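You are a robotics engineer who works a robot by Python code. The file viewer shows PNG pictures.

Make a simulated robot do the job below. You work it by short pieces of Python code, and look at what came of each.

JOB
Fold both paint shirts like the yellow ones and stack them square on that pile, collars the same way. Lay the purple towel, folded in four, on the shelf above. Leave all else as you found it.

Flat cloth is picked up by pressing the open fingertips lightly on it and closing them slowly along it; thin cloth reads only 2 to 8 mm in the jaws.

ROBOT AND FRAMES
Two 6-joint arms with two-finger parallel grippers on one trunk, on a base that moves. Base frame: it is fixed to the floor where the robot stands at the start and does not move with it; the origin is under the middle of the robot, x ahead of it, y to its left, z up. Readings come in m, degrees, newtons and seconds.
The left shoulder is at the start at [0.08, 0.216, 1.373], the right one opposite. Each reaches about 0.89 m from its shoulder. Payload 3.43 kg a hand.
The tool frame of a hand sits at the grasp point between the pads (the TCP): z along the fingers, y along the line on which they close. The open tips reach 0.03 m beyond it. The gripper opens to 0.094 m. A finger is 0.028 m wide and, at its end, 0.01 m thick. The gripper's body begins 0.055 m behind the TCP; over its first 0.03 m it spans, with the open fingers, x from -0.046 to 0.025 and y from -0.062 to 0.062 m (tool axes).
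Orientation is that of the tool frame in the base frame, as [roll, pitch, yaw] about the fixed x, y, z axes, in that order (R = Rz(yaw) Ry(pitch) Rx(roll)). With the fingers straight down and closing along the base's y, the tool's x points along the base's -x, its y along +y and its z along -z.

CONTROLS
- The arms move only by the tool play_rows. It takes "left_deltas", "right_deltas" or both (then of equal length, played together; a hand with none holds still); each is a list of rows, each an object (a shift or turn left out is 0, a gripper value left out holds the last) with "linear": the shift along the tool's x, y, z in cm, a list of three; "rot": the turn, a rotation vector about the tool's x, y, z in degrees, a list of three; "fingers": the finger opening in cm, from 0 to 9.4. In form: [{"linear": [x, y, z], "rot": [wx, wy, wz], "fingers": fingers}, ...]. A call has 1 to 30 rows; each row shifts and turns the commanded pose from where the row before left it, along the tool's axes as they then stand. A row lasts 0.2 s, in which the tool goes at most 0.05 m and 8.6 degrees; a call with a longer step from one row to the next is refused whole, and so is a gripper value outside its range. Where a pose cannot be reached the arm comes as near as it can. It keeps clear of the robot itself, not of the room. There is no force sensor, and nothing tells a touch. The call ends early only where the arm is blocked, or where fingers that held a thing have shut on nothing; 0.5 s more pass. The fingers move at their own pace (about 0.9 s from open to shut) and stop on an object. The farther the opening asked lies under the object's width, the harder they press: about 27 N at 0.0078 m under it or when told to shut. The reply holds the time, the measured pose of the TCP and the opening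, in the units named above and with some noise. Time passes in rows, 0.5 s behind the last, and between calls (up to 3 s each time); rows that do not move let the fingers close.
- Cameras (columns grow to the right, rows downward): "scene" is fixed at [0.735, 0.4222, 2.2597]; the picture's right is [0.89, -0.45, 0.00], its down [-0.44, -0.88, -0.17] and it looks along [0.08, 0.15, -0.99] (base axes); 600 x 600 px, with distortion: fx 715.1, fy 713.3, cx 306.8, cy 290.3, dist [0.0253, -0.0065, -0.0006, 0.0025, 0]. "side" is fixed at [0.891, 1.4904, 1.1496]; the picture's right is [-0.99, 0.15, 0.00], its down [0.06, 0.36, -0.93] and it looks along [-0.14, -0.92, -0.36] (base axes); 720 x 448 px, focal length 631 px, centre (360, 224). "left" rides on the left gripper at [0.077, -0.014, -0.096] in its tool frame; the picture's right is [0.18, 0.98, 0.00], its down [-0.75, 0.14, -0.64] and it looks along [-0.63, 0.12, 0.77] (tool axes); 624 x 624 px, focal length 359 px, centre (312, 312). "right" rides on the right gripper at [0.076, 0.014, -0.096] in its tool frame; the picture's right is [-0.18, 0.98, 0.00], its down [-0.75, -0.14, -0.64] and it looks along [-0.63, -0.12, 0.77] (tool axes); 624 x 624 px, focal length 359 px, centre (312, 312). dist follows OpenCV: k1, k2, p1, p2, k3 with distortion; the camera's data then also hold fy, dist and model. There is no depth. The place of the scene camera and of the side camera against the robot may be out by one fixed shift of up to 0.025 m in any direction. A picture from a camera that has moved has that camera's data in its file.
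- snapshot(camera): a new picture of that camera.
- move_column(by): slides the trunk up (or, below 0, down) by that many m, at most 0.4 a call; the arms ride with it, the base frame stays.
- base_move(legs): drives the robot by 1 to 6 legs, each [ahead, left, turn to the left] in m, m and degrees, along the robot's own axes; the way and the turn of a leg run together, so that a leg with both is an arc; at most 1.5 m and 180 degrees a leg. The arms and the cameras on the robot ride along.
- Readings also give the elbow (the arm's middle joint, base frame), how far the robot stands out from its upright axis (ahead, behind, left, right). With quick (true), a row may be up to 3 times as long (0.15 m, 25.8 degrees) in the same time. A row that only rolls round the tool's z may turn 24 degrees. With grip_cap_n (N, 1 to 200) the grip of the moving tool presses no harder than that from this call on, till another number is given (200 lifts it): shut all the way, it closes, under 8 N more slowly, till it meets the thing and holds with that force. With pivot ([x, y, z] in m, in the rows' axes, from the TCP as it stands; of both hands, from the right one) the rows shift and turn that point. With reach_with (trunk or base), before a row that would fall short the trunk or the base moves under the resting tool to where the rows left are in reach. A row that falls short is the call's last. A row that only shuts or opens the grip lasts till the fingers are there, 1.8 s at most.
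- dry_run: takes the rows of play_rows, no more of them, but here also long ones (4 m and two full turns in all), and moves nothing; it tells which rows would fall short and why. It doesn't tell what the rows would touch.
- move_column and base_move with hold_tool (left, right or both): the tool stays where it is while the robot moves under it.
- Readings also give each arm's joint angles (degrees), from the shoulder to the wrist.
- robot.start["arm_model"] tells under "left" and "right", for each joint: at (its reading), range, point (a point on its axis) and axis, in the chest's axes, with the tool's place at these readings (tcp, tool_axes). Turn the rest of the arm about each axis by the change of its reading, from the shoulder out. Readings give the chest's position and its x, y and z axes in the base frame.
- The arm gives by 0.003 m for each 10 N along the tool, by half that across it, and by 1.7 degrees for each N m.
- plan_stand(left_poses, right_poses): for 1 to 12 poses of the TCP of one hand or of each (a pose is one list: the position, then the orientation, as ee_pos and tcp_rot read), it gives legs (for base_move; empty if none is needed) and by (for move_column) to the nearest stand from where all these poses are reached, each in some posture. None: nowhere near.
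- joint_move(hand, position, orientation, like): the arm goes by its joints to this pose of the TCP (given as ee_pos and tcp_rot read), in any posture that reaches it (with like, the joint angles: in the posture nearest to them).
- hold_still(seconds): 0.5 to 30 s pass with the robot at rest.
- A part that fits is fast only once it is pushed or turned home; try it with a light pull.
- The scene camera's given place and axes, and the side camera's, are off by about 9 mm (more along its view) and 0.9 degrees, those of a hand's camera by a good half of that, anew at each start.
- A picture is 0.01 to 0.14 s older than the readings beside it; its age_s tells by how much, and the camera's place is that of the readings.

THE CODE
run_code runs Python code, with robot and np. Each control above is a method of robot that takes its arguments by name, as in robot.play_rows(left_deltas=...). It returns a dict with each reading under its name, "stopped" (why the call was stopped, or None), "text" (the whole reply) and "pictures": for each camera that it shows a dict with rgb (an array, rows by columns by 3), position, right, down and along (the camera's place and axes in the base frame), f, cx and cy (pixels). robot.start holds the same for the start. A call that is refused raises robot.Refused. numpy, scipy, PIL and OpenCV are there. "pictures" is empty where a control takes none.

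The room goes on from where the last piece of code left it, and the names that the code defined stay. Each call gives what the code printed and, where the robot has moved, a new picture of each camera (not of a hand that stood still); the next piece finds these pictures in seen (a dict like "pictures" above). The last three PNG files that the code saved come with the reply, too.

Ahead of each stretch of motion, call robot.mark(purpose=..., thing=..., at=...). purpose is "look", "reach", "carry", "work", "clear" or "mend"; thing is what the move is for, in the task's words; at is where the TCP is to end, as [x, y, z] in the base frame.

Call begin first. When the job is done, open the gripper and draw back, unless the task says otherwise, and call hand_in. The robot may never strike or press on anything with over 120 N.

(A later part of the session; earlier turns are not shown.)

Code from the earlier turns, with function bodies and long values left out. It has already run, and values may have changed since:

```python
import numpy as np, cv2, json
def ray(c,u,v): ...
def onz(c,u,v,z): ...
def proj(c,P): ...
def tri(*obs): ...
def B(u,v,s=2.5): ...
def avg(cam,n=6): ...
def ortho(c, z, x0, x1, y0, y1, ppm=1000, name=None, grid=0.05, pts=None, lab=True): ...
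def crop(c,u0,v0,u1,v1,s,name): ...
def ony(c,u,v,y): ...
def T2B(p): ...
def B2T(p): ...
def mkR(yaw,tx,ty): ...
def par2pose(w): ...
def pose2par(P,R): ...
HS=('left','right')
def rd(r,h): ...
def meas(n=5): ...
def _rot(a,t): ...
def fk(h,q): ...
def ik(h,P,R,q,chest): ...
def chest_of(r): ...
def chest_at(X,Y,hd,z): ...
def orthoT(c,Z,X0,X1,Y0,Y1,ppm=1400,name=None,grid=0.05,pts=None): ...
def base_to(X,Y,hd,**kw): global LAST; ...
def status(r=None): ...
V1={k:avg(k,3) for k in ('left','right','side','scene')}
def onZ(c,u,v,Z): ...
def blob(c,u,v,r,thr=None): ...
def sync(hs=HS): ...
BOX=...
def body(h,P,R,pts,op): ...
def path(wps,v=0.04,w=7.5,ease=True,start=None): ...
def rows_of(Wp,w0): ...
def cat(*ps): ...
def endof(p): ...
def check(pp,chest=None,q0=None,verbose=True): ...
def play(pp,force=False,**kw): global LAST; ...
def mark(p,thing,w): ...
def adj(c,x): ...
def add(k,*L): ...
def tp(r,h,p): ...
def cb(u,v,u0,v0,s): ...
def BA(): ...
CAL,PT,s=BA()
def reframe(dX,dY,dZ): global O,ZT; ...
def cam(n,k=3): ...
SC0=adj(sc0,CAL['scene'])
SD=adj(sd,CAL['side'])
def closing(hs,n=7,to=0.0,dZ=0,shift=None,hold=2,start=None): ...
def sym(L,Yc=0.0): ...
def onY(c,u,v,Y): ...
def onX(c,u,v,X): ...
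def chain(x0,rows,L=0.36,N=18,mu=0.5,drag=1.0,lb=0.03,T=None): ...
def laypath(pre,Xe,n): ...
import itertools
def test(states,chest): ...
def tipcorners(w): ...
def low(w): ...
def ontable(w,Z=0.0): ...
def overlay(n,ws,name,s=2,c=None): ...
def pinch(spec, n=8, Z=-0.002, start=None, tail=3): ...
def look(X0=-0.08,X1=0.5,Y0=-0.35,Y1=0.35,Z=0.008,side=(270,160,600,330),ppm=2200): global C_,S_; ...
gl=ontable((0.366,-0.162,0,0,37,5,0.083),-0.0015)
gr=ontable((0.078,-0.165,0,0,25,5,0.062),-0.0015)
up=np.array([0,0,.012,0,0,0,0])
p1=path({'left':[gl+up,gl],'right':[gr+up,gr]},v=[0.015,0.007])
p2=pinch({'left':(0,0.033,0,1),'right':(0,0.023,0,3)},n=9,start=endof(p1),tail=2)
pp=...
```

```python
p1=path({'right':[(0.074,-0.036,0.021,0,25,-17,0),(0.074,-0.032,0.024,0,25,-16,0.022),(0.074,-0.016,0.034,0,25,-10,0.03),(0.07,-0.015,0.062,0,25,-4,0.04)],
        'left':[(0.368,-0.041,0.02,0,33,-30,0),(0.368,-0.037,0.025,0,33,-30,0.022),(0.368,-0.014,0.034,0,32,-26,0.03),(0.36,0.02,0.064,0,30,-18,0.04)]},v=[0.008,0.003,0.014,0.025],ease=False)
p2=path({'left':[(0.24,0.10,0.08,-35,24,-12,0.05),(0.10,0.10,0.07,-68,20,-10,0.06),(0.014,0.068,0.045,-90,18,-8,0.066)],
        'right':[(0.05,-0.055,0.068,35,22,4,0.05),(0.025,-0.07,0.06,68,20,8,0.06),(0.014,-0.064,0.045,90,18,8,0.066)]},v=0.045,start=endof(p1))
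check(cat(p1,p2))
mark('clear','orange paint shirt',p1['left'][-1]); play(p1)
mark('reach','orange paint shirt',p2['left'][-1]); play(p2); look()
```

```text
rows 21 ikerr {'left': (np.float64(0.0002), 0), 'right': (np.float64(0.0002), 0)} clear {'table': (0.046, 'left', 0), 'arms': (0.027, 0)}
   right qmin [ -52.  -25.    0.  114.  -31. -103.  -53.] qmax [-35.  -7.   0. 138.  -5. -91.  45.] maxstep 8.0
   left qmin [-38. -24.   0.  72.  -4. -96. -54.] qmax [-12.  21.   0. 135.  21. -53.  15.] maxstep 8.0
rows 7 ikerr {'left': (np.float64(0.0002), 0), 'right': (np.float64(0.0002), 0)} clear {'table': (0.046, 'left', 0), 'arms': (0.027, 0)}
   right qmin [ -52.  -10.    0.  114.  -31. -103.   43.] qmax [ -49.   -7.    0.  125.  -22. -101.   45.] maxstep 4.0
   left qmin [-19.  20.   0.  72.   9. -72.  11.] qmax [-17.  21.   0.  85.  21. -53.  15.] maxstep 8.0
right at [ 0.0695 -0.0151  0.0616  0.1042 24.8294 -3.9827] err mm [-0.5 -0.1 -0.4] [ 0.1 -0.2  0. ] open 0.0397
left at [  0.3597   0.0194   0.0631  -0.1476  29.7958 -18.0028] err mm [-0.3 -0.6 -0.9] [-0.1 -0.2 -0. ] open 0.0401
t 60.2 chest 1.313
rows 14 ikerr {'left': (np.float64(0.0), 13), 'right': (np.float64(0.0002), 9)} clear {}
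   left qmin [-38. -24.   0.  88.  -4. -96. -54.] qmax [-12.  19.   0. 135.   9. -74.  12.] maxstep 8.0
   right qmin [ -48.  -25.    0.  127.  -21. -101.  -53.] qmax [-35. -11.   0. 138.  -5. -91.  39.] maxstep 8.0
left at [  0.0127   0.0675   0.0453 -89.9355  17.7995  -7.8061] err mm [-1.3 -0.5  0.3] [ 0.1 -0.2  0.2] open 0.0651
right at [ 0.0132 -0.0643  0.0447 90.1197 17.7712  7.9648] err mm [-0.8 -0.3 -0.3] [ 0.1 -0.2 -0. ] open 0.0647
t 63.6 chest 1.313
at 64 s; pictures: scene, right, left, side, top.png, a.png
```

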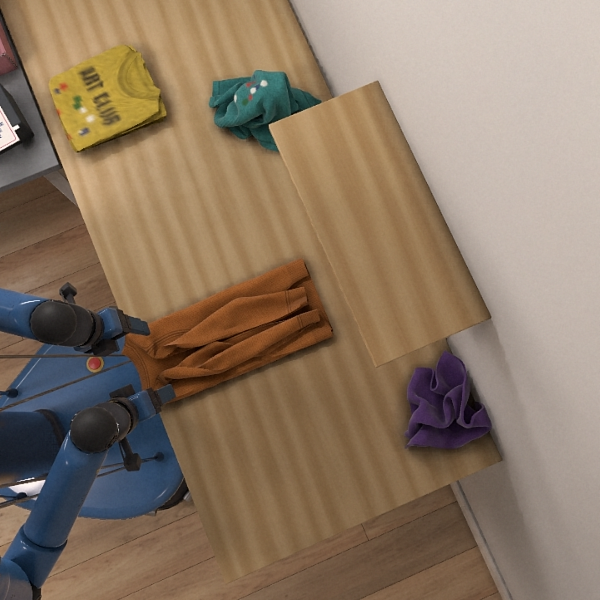

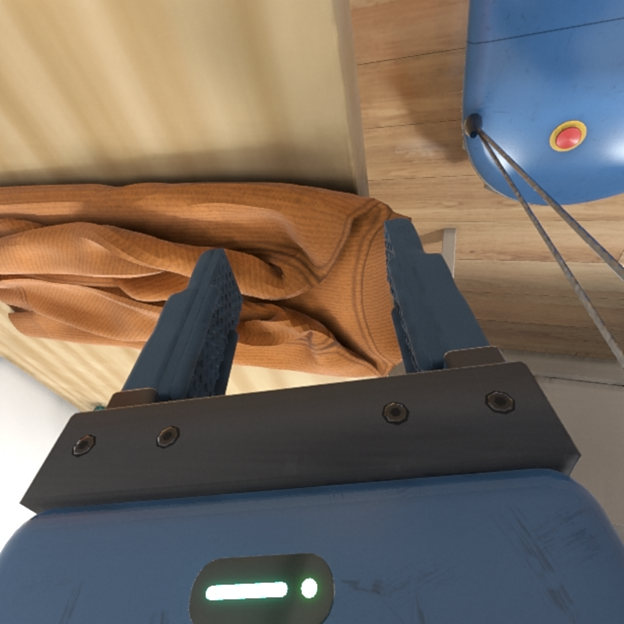

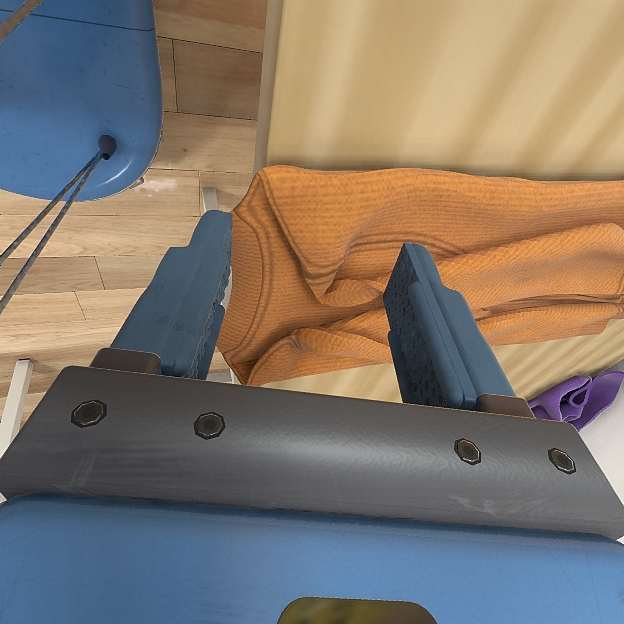

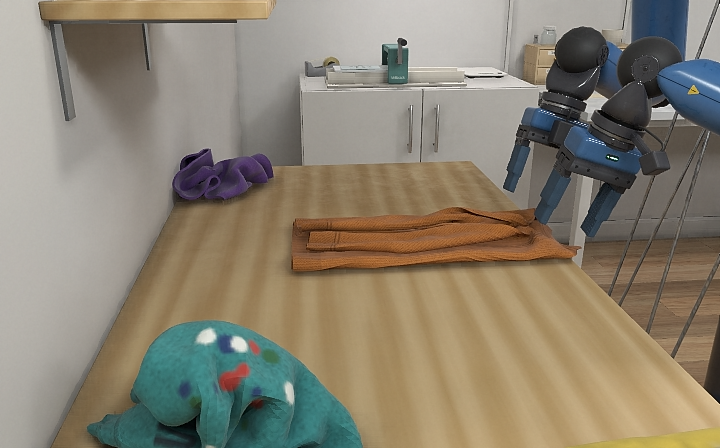

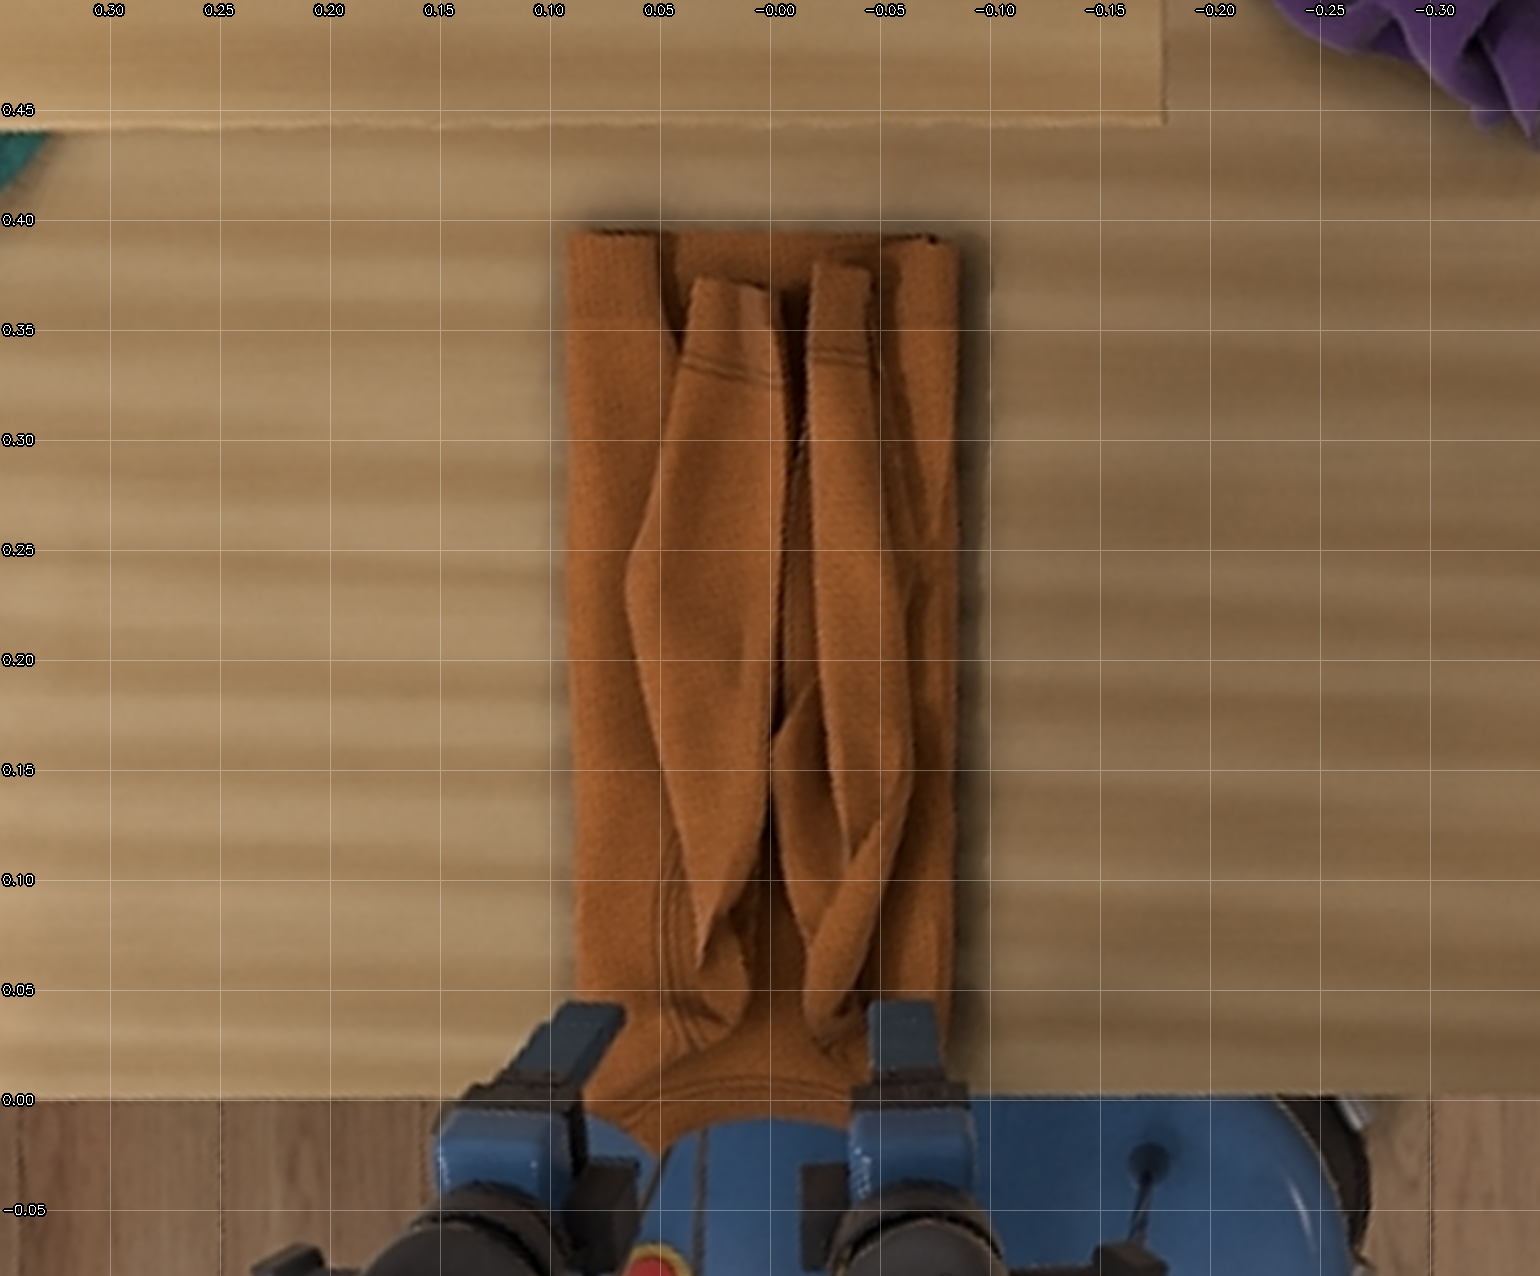

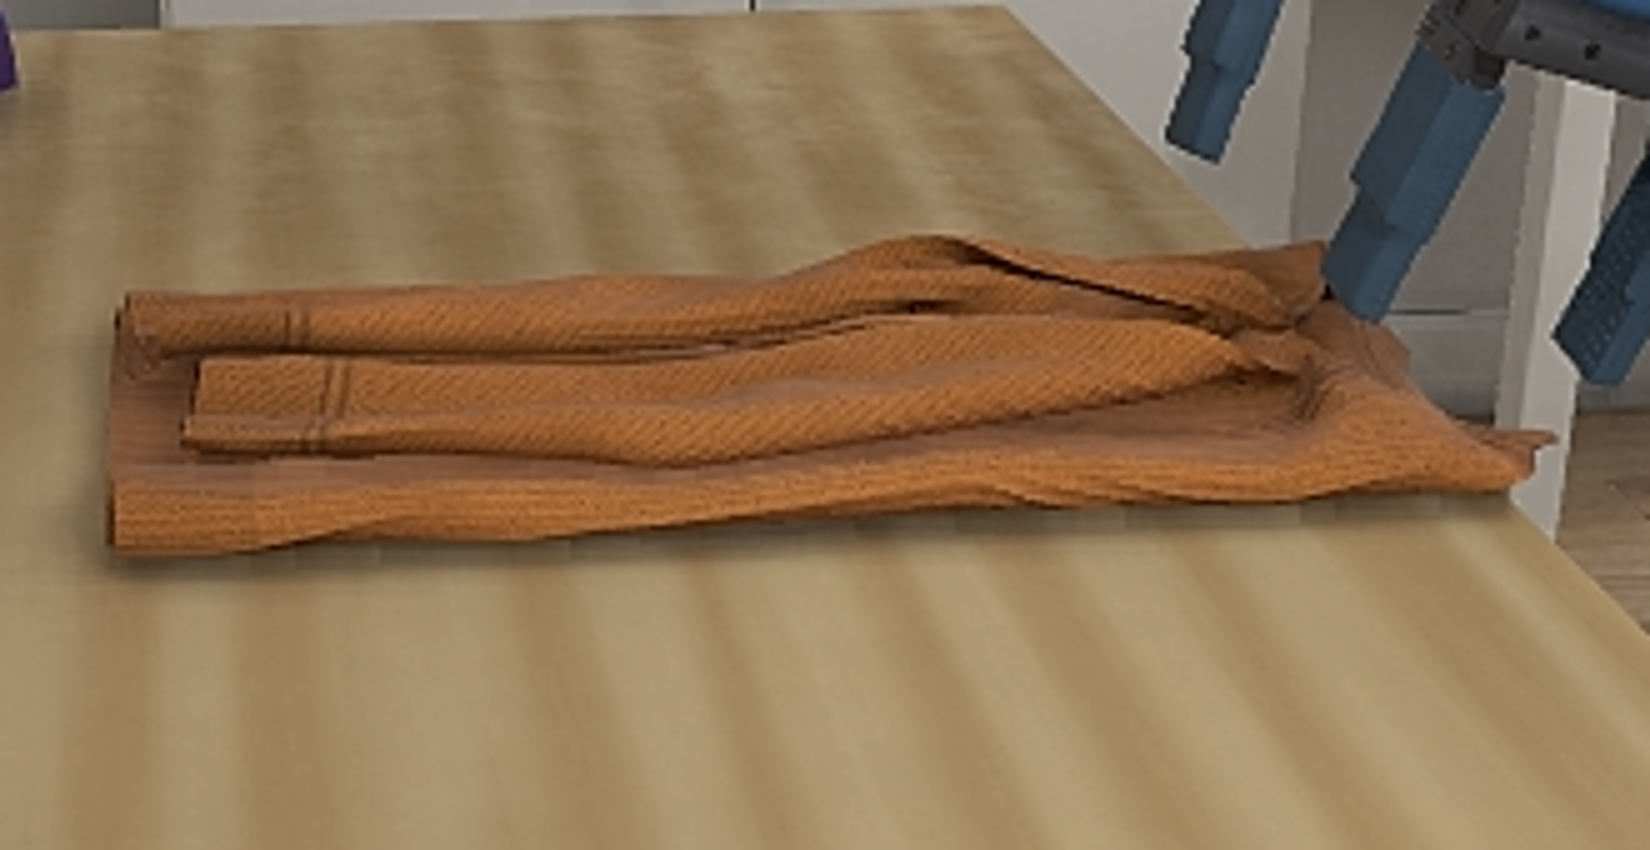

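```python
def mk(X,Y,yaw,tx,ty,op,Z): return ontable((X,Y,0,yaw,tx,ty,op),Z)
W={}
for h,Y,s in(('left',0.068,-1),('right',-0.061,1)):
    W[h]=[mk(0.003,Y,90*s,18,6*s,0.066,0.014),mk(0.003,Y,90*s,18,6*s,0.066,-0.006)]
p1=path(W,v=[0.015,0.01])
p2={}
for h,Y,s in(('left',0.068,-1),('right',-0.061,1)):
    L=[];n=9
    for i in range(1,n+3):
        f=np.clip((i-1)/(n-1.3),0,1); op=0.066-0.056*f
        x=mk(0.003+0.014*f,Y,90*s,18+10*f,6*s,op,np.interp(f,[0,0.5,0.7,1],[-0.006,0.001,0.001,-0.001])); x[6]=max(0,0.066*(1-i/n)); x[2]+=0.0002*(i%2); L.append(x)
    p2[h]=np.array(L)
play(cat(p1,p2))
```

```text
rows 16 ikerr {'left': (np.float64(0.0002), 2), 'right': (np.float64(0.0002), 0)} clear {'arms': (0.046, 12)}
   left qmin [-47. -29.   0. 128. -16. -91. -52.] qmax [-40. -25.   0. 134.  -6. -75. -43.] maxstep 2.0
   right qmin [-47. -30.   0. 129. -17. -91. -51.] qmax [-39. -26.   0. 135.  -6. -76. -41.] maxstep 3.0
left at [  0.0166   0.0664   0.0098 -90.092   28.0907  -6.0854] err mm [-0.4 -1.6  2.7] [-0.1  0.1 -0.1] open 0.0032
right at [ 0.0161 -0.0615  0.0077 90.3027 27.8689  6.1841] err mm [-0.9 -0.5  0.7] [ 0.3 -0.1  0.2] open 0.0057
t 72.5 chest 1.313
at 72 s; pictures: scene, right, left, side
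```

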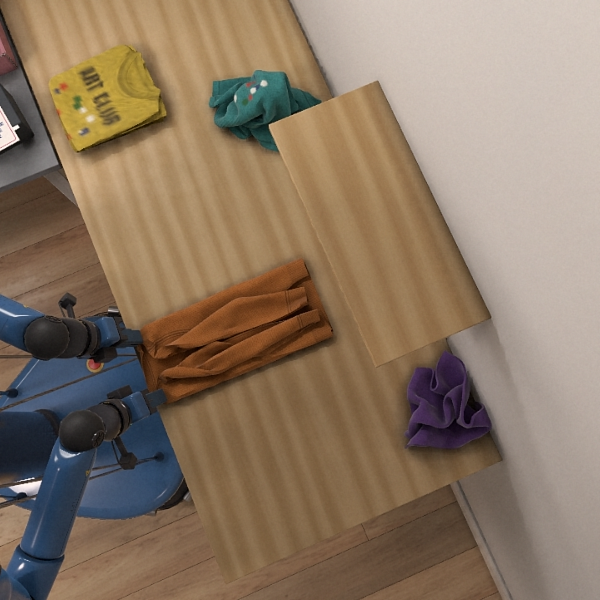

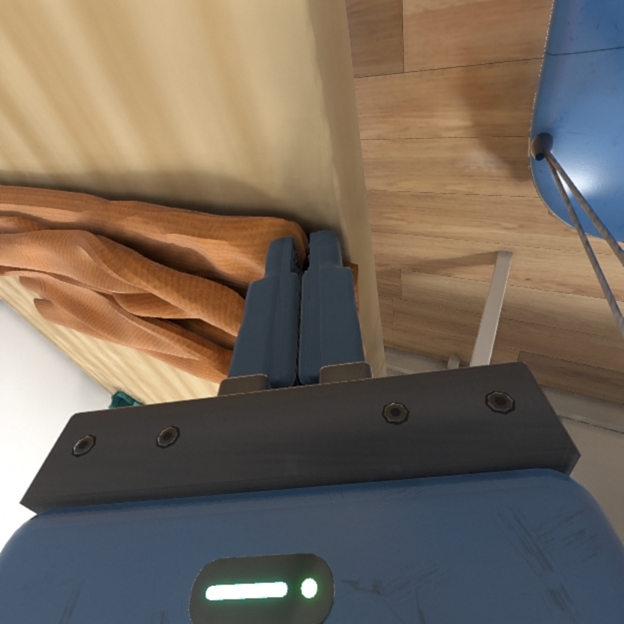

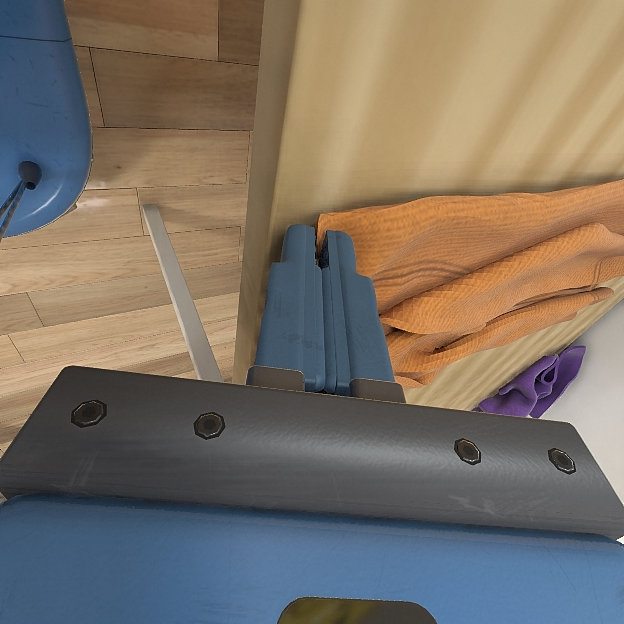

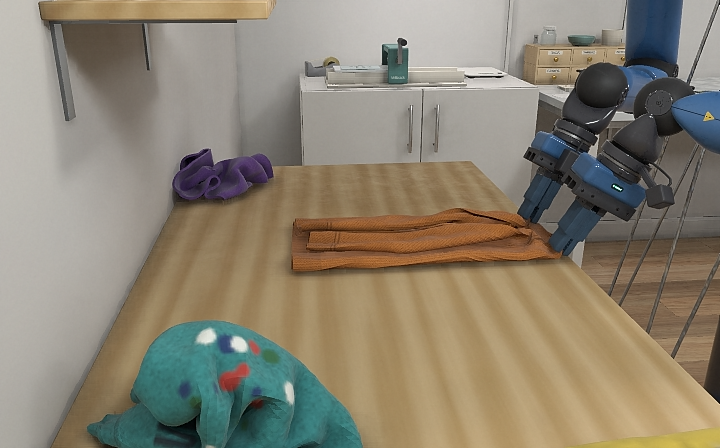

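```python
arc=[(0.026,0.06,30),(0.075,0.128,28),(0.16,0.165,20),(0.25,0.155,12)]
pp=path(sym([(x,0.0648,z,-90,t,-6) for x,z,t in arc],0.0035),v=0.03)
mark('work','orange paint shirt',pp['left'][-1]); play(pp)
```

```text
rows 12 ikerr {'left': (np.float64(0.0134), 9), 'right': (np.float64(0.0158), 9)} clear {'arms': (0.047, 3)}
   left qmin [ -47.  -29.    0.  108.  -17. -115.  -72.] qmax [-18.  21.   0. 142.   3. -77. -43.] maxstep 8.0
   right qmin [ -48.  -30.    0.  110.  -18. -115.  -71.] qmax [-16.  21.   0. 142.   2. -78. -41.] maxstep 8.0
Traceback (most recent call last):
  File "code33", line 4, in <module>
    mark('work','orange paint shirt',pp['left'][-1]); play(pp)
                                                      ~~~~^^^^
  File "code8", line 79, in play
    if not force and (e>0.003 or c<0.004): raise RuntimeError('plan not clean')
                                           ^^^^^^^^^^^^^^^^^^^^^^^^^^^^^^^^^^^^
RuntimeError: plan not clean
at 72 s; pictures: none, as the robot has not moved
```

```python
arc=[(0.026,0.06,30),(0.075,0.128,32),(0.16,0.165,28),(0.25,0.155,19)]
pp=path(sym([(x,0.0648,z,-90,t,-6) for x,z,t in arc],0.0035),v=0.03)
mark('work','orange paint shirt',pp['left'][-1]); play(pp)
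```

```text
rows 12 ikerr {'left': (np.float64(0.0), 11), 'right': (np.float64(0.0), 11)} clear {'arms': (0.047, 7)}
   left qmin [ -47.  -29.    0.  113.  -17. -110.  -72.] qmax [-19.  17.   0. 142.  -0. -78. -44.] maxstep 7.0
   right qmin [ -48.  -30.    0.  114.  -18. -111.  -72.] qmax [-17.  16.   0. 143.  -0. -78. -41.] maxstep 7.0
left at [  0.2497   0.0669   0.1548 -89.9618  18.9358  -5.9966] err mm [-0.3 -1.4 -0.2] [ 0.  -0.1  0. ] open 0.0029
right at [ 0.2497 -0.0619  0.1547 89.8228 19.0458  6.1552] err mm [-0.3 -0.6 -0.3] [-0.2  0.   0.2] open 0.005
t 75.3 chest 1.313
at 76 s; pictures: scene, right, left, side
```

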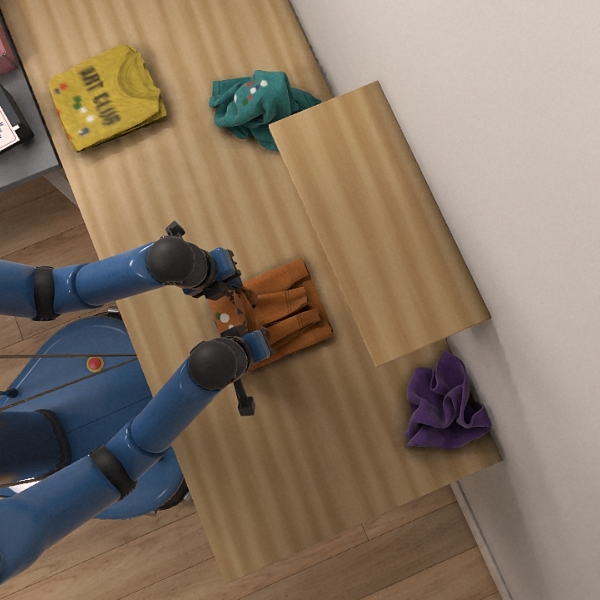

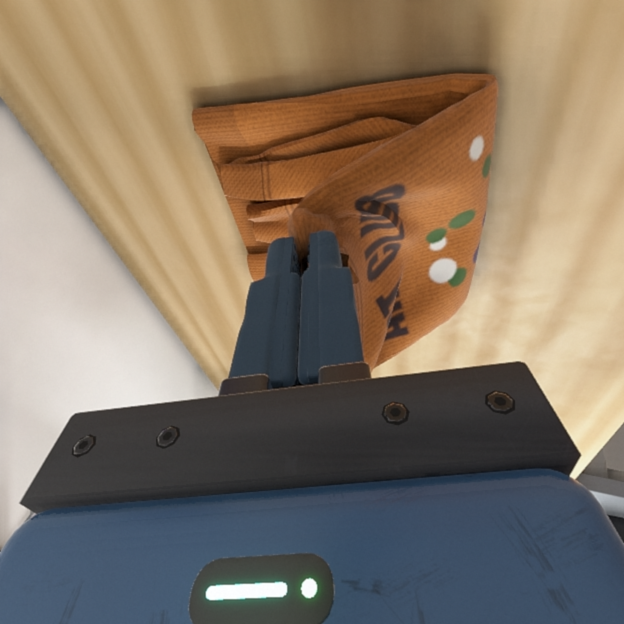

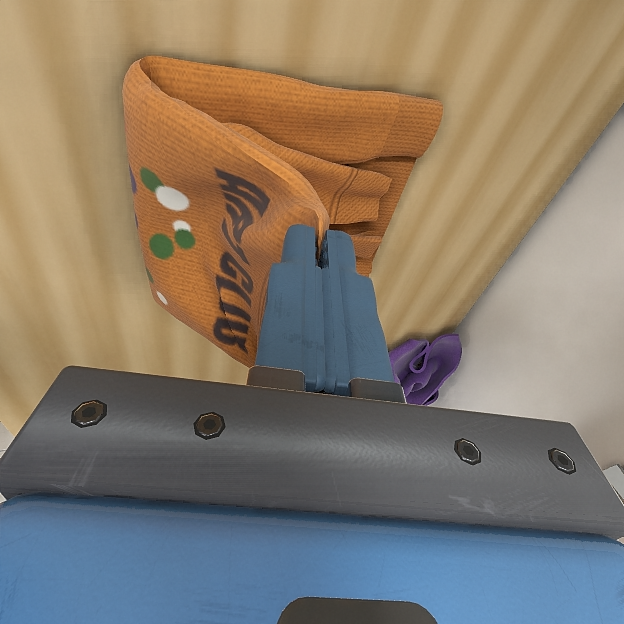

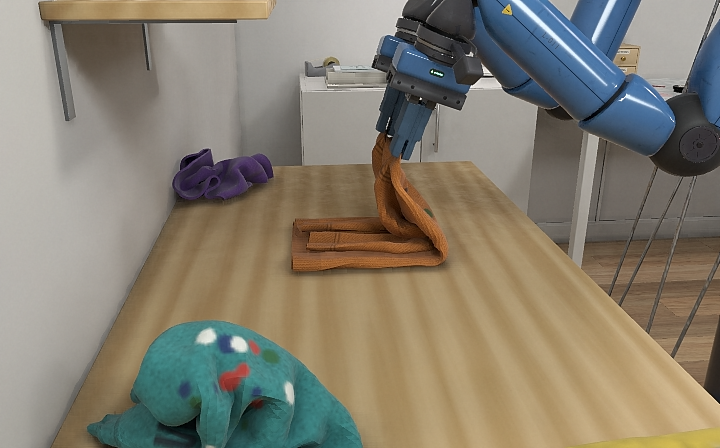

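```python
arc=[(0.31,0.105,12),(0.345,0.06,6),(0.356,0.032,2)]
pp=path(sym([(x,0.0655,z,-90,t,-6) for x,z,t in arc],0.0035),v=0.024)
play(pp); look()
```

```text
rows 8 ikerr {'left': (np.float64(0.0), 7), 'right': (np.float64(0.0), 7)} clear {'shelf': (0.04, 'right', 6), 'arms': (0.048, 0)}
   left qmin [ -18.   18.    0.   56.    0. -110.  -77.] qmax [-14.  39.   0. 110.   5. -92. -73.] maxstep 10.0
   right qmin [ -17.   18.    0.   59.    0. -110.  -77.] qmax [-12.  37.   0. 112.   5. -93. -72.] maxstep 10.0
left at [  0.3556   0.0676   0.0319 -90.0537   1.8881  -5.8028] err mm [-0.4 -1.4 -0.1] [-0.1 -0.1  0.2] open 0.0029
right at [ 0.3556 -0.0621  0.0316 90.0434  1.9878  6.1027] err mm [-0.4 -0.1 -0.4] [ 0.  -0.   0.1] open 0.0053
t 78.0 chest 1.313
at 81 s; pictures: scene, right, left, side, top.png, a.png
```

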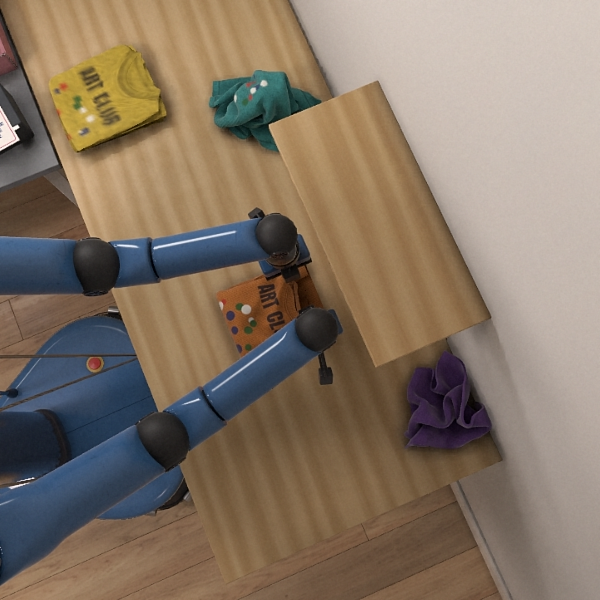

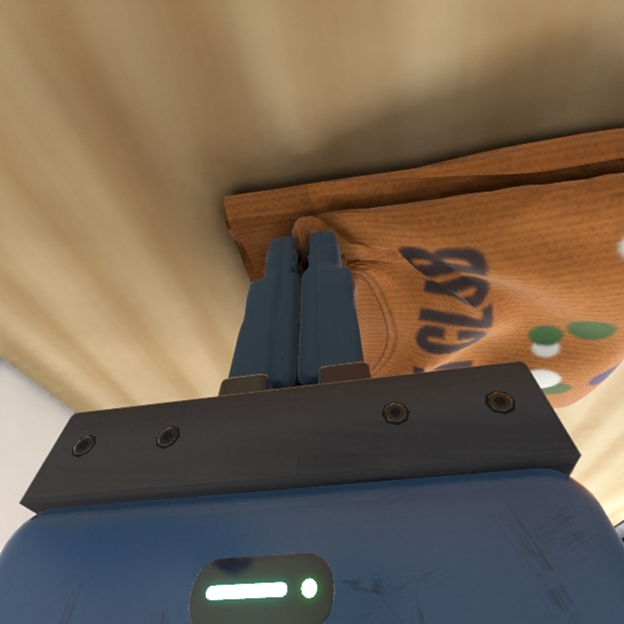

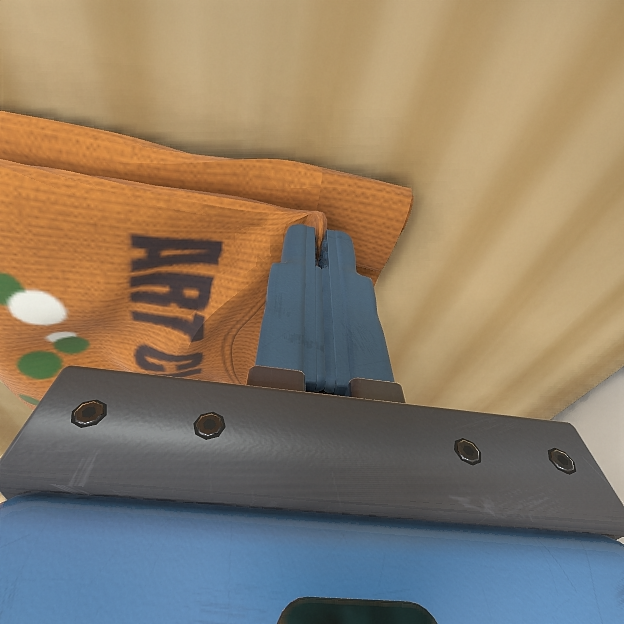

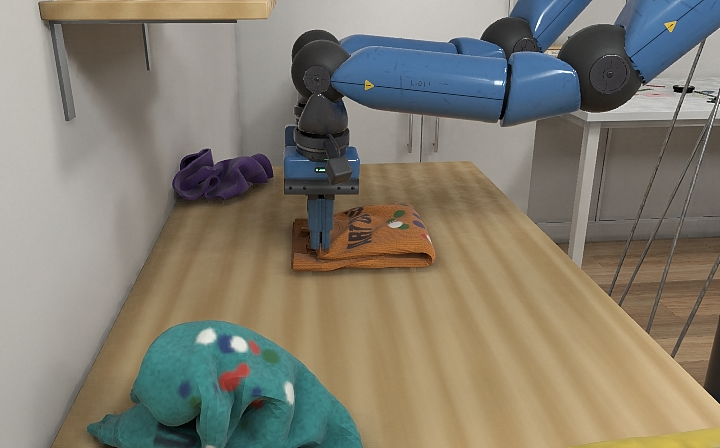

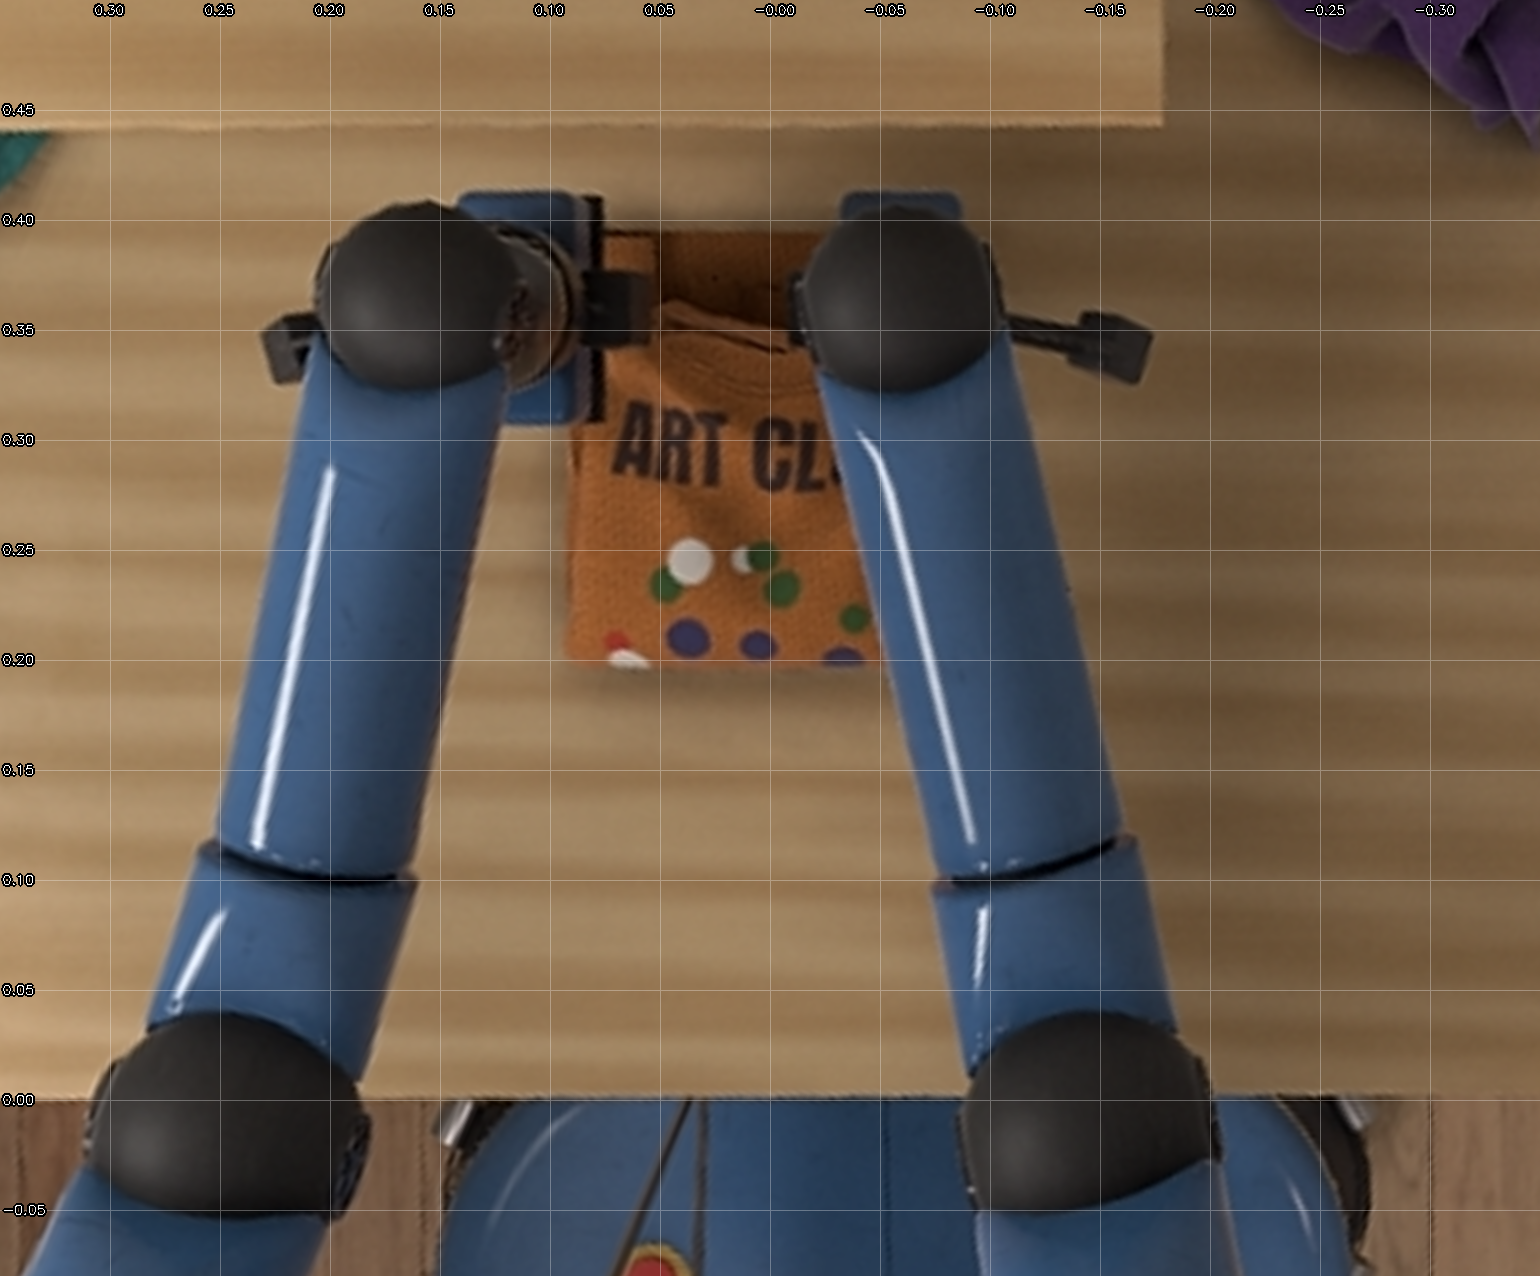

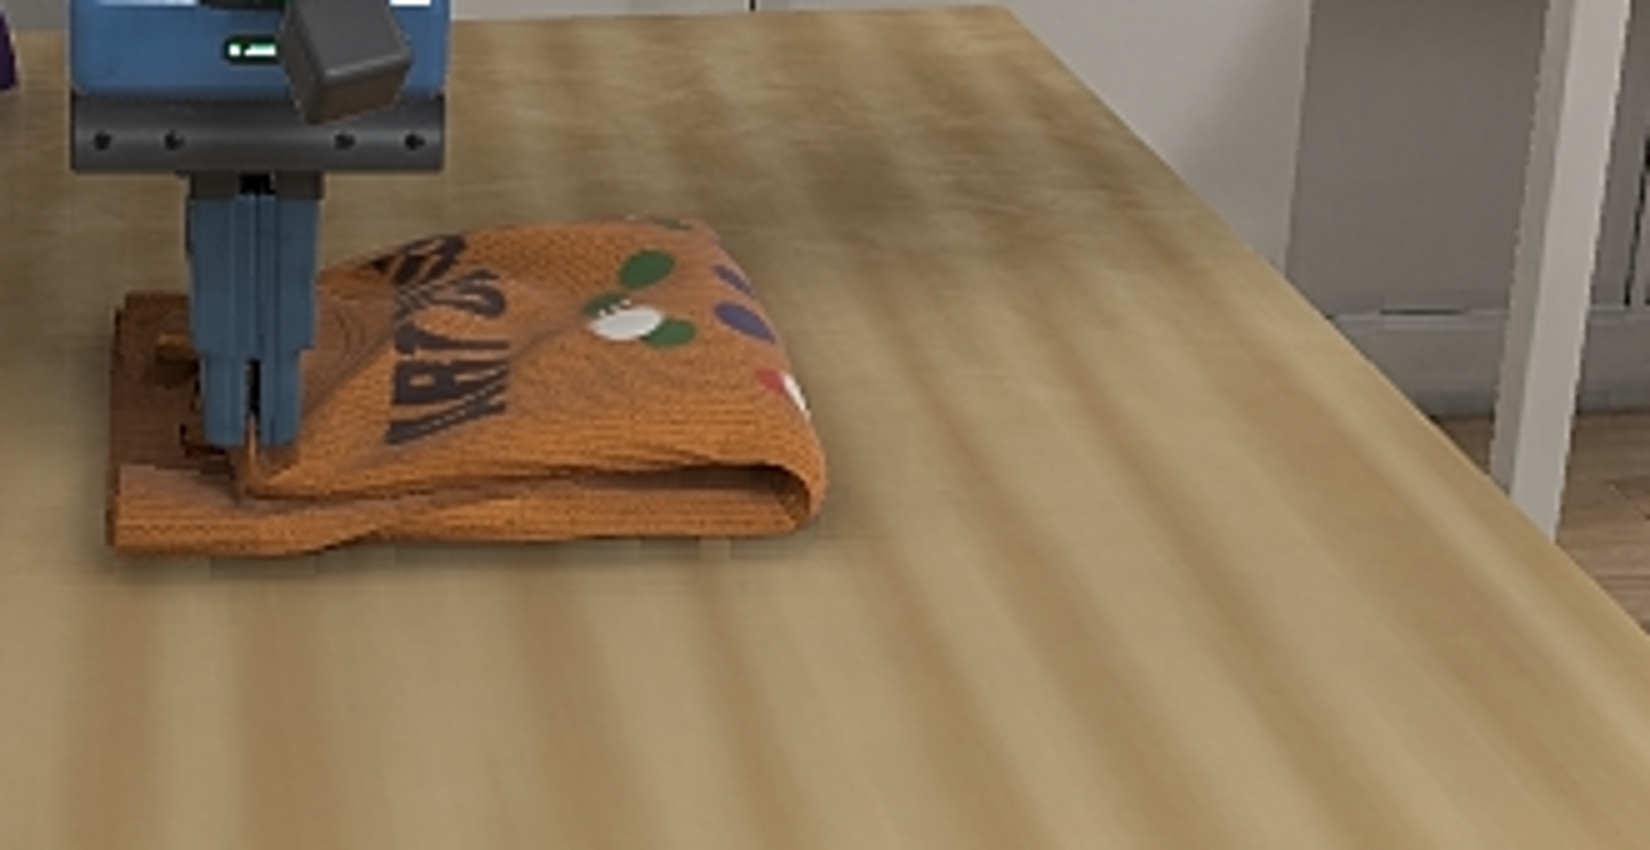

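```python
print('pile top edge from side',[onY(SD,*B(*p),0.485) for p in [(1420,1118),(1799,1070)]])
L1=adj(V1['left'],CAL['left'])
print('pile near right corner',B2T(tri((SC0,*cb(385,1008,30,25,8)),(L1,583,180))[0]))
orthoT(SC0,0.042,-0.2,0.35,0.4,0.8,2600,'top.png',grid=0.025)
res=[]
for bx,by,hd in itertools.product((-0.30,-0.36,-0.42),(0.08,0.14),(0,20,40,55)):
    ch=chest_at(bx,by,hd,1.313)
    for ty in (8,16):
        st=[sym([(0.22,0.055,0.27,-90,55,-ty,0)],0.58),sym([(0.14,0.055,0.17,-90,52,-ty,0)],0.58),sym([(0.06,0.055,0.06,-90,45,-ty,0)],0.58),sym([(0.01,0.055,0.09,-90,45,-ty,0.04)],0.58)]
        st=[{h:s[h][0] for h in HS} for s in st]
        e,c,q=test(st,ch)
        print(bx,by,hd,ty,e,c) if e<0.01 else None
```

```text
pile top edge from side [array([0.1791, 0.485 , 0.0263]), array([0.0551, 0.485 , 0.0348])]
pile near right corner [0.0476 0.484  0.0345]
-0.3 0.08 0 16 0.0061 -0.054
-0.3 0.08 20 8 0.0 -0.021
-0.3 0.08 20 16 0.0001 -0.02
-0.3 0.08 40 8 0.0001 -0.02
-0.3 0.08 40 16 0.0001 -0.02
-0.3 0.08 55 8 0.0001 -0.02
-0.3 0.08 55 16 0.0001 -0.02
-0.3 0.14 0 8 0.0002 -0.051
-0.3 0.14 0 16 0.0002 -0.052
-0.3 0.14 20 8 0.0001 -0.02
-0.3 0.14 20 16 0.0 -0.02
-0.3 0.14 40 8 0.0 -0.02
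-0.3 0.14 40 16 0.0001 -0.02
-0.3 0.14 55 8 0.0001 -0.02
-0.3 0.14 55 16 0.0001 -0.02
-0.36 0.08 20 8 0.0001 -0.02
-0.36 0.08 20 16 0.0002 -0.02
-0.36 0.08 40 8 0.0001 -0.02
-0.36 0.08 40 16 0.0001 -0.02
-0.36 0.08 55 8 0.0002 -0.02
-0.36 0.08 55 16 0.0001 -0.02
-0.36 0.14 0 8 0.0001 -0.02
-0.36 0.14 0 16 0.0002 -0.02
-0.36 0.14 20 8 0.0001 -0.02
-0.36 0.14 20 16 0.0 -0.02
-0.36 0.14 40 8 0.0001 -0.02
-0.36 0.14 40 16 0.0001 -0.02
-0.36 0.14 55 8 0.0 -0.02
-0.36 0.14 55 16 0.0001 -0.02
-0.42 0.08 20 8 0.0029 -0.02
-0.42 0.08 20 16 0.0002 -0.02
-0.42 0.08 40 8 0.0001 -0.02
-0.42 0.08 40 16 0.0001 -0.02
-0.42 0.14 0 16 0.0001 -0.02
-0.42 0.14 20 8 0.0001 -0.02
-0.42 0.14 20 16 0.0001 -0.02
-0.42 0.14 40 8 0.0 -0.02
-0.42 0.14 40 16 0.0001 -0.02
-0.42 0.14 55 8 0.0002 -0.02
at 81 s; pictures: top.png
```

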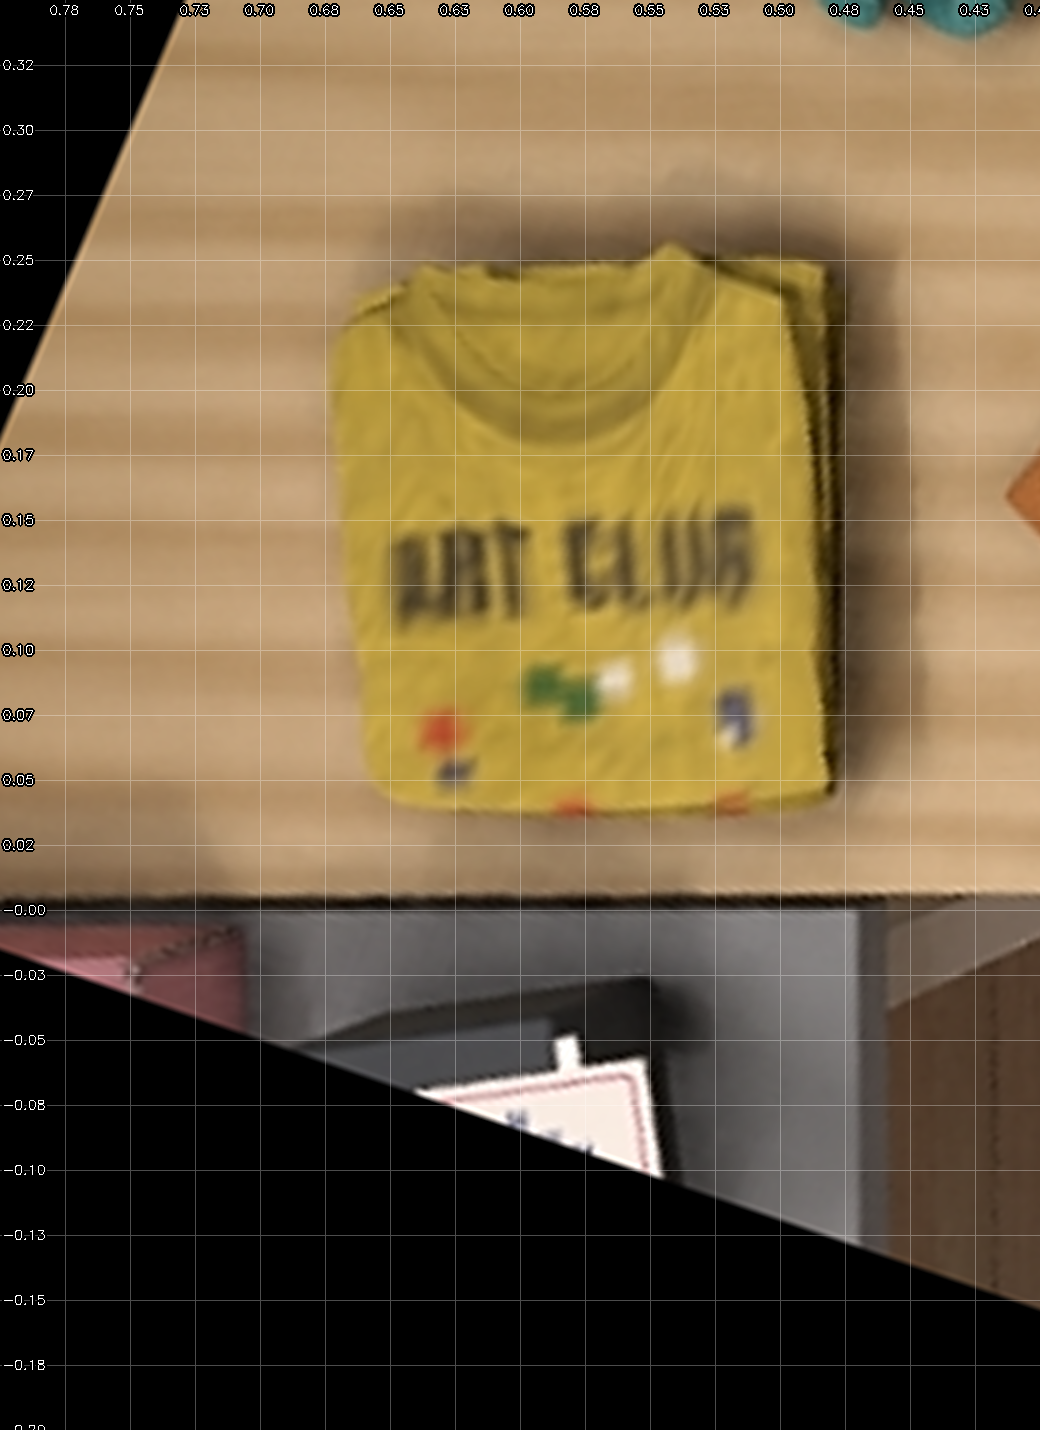

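```python
BOX['greythings']=((-0.7,0.53,0),(-0.025,1.3,0.085))
p1=path(sym([(0.358,0.0655,0.027,-90,2,-6,0),(0.366,0.0655,0.028,-90,3,-6,0.022),(0.395,0.0655,0.034,-90,8,-6,0.026),(0.385,0.066,0.075,-90,18,-7,0.04)],0.0035),v=[0.006,0.003,0.012,0.022],ease=False)
p2=path(sym([(0.29,0.058,0.10,-90,25,-10,0.06),(0.205,0.047,0.075,-90,26,-12,0.075)],0.003),v=0.04,start=endof(p1))
check(cat(p1,p2))
mark('clear','orange paint shirt',p1['left'][-1]); play(p1)
mark('reach','orange paint shirt',p2['left'][-1]); play(p2); look(0.05,0.5,-0.25,0.25,0.025,ppm=2800)
```

```text
rows 14 ikerr {'left': (np.float64(0.0001), 0), 'right': (np.float64(0.0001), 0)} clear {'shelf': (0.032, 'left', 5), 'arms': (0.034, 13)}
   left qmin [-22.   0.   0.  48.   2. -92. -78.] qmax [-13.  43.   0. 116.   5. -83. -69.] maxstep 14.0
   right qmin [-20.  -1.   0.  52.   2. -92. -78.] qmax [-11.  41.   0. 118.   5. -85. -68.] maxstep 13.0
rows 8 ikerr {'left': (np.float64(0.0001), 0), 'right': (np.float64(0.0001), 0)} clear {'shelf': (0.032, 'left', 5), 'arms': (0.049, 0)}
   left qmin [-14.  32.   0.  48.   3. -90. -78.] qmax [-13.  43.   0.  73.   5. -83. -77.] maxstep 14.0
   right qmin [-12.  31.   0.  52.   3. -92. -78.] qmax [-11.  41.   0.  75.   5. -85. -76.] maxstep 13.0
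left at [  0.3837   0.0679   0.0749 -89.9936  17.818   -6.8079] err mm [-1.3 -1.6 -0.1] [ 0.  -0.2  0.2] open 0.0399
right at [ 0.3845 -0.0627  0.0749 89.8337 18.0292  7.065 ] err mm [-0.5 -0.2 -0.1] [-0.2  0.   0.1] open 0.0403
t 83.5 chest 1.313
rows 6 ikerr {'left': (np.float64(0.0), 5), 'right': (np.float64(0.0), 5)} clear {'arms': (0.034, 5)}
   left qmin [-22.   0.   0.  81.   2. -92. -76.] qmax [-14.  28.   0. 116.   3. -88. -69.] maxstep 13.0
   right qmin [-20.  -1.   0.  83.   2. -92. -76.] qmax [-13.  27.   0. 118.   3. -88. -68.] maxstep 12.0
left at [  0.2044   0.0487   0.0752 -89.7993  25.7861 -11.7093] err mm [-0.6 -1.3  0.2] [ 0.2 -0.2  0.3] open 0.0745
right at [ 0.2055 -0.0448  0.0745 90.1525 25.7003 12.0749] err mm [ 0.5 -0.8 -0.5] [ 0.2 -0.3  0.1] open 0.0756
t 86.3 chest 1.313
at 86 s; pictures: scene, right, left, side, top.png, a.png
```

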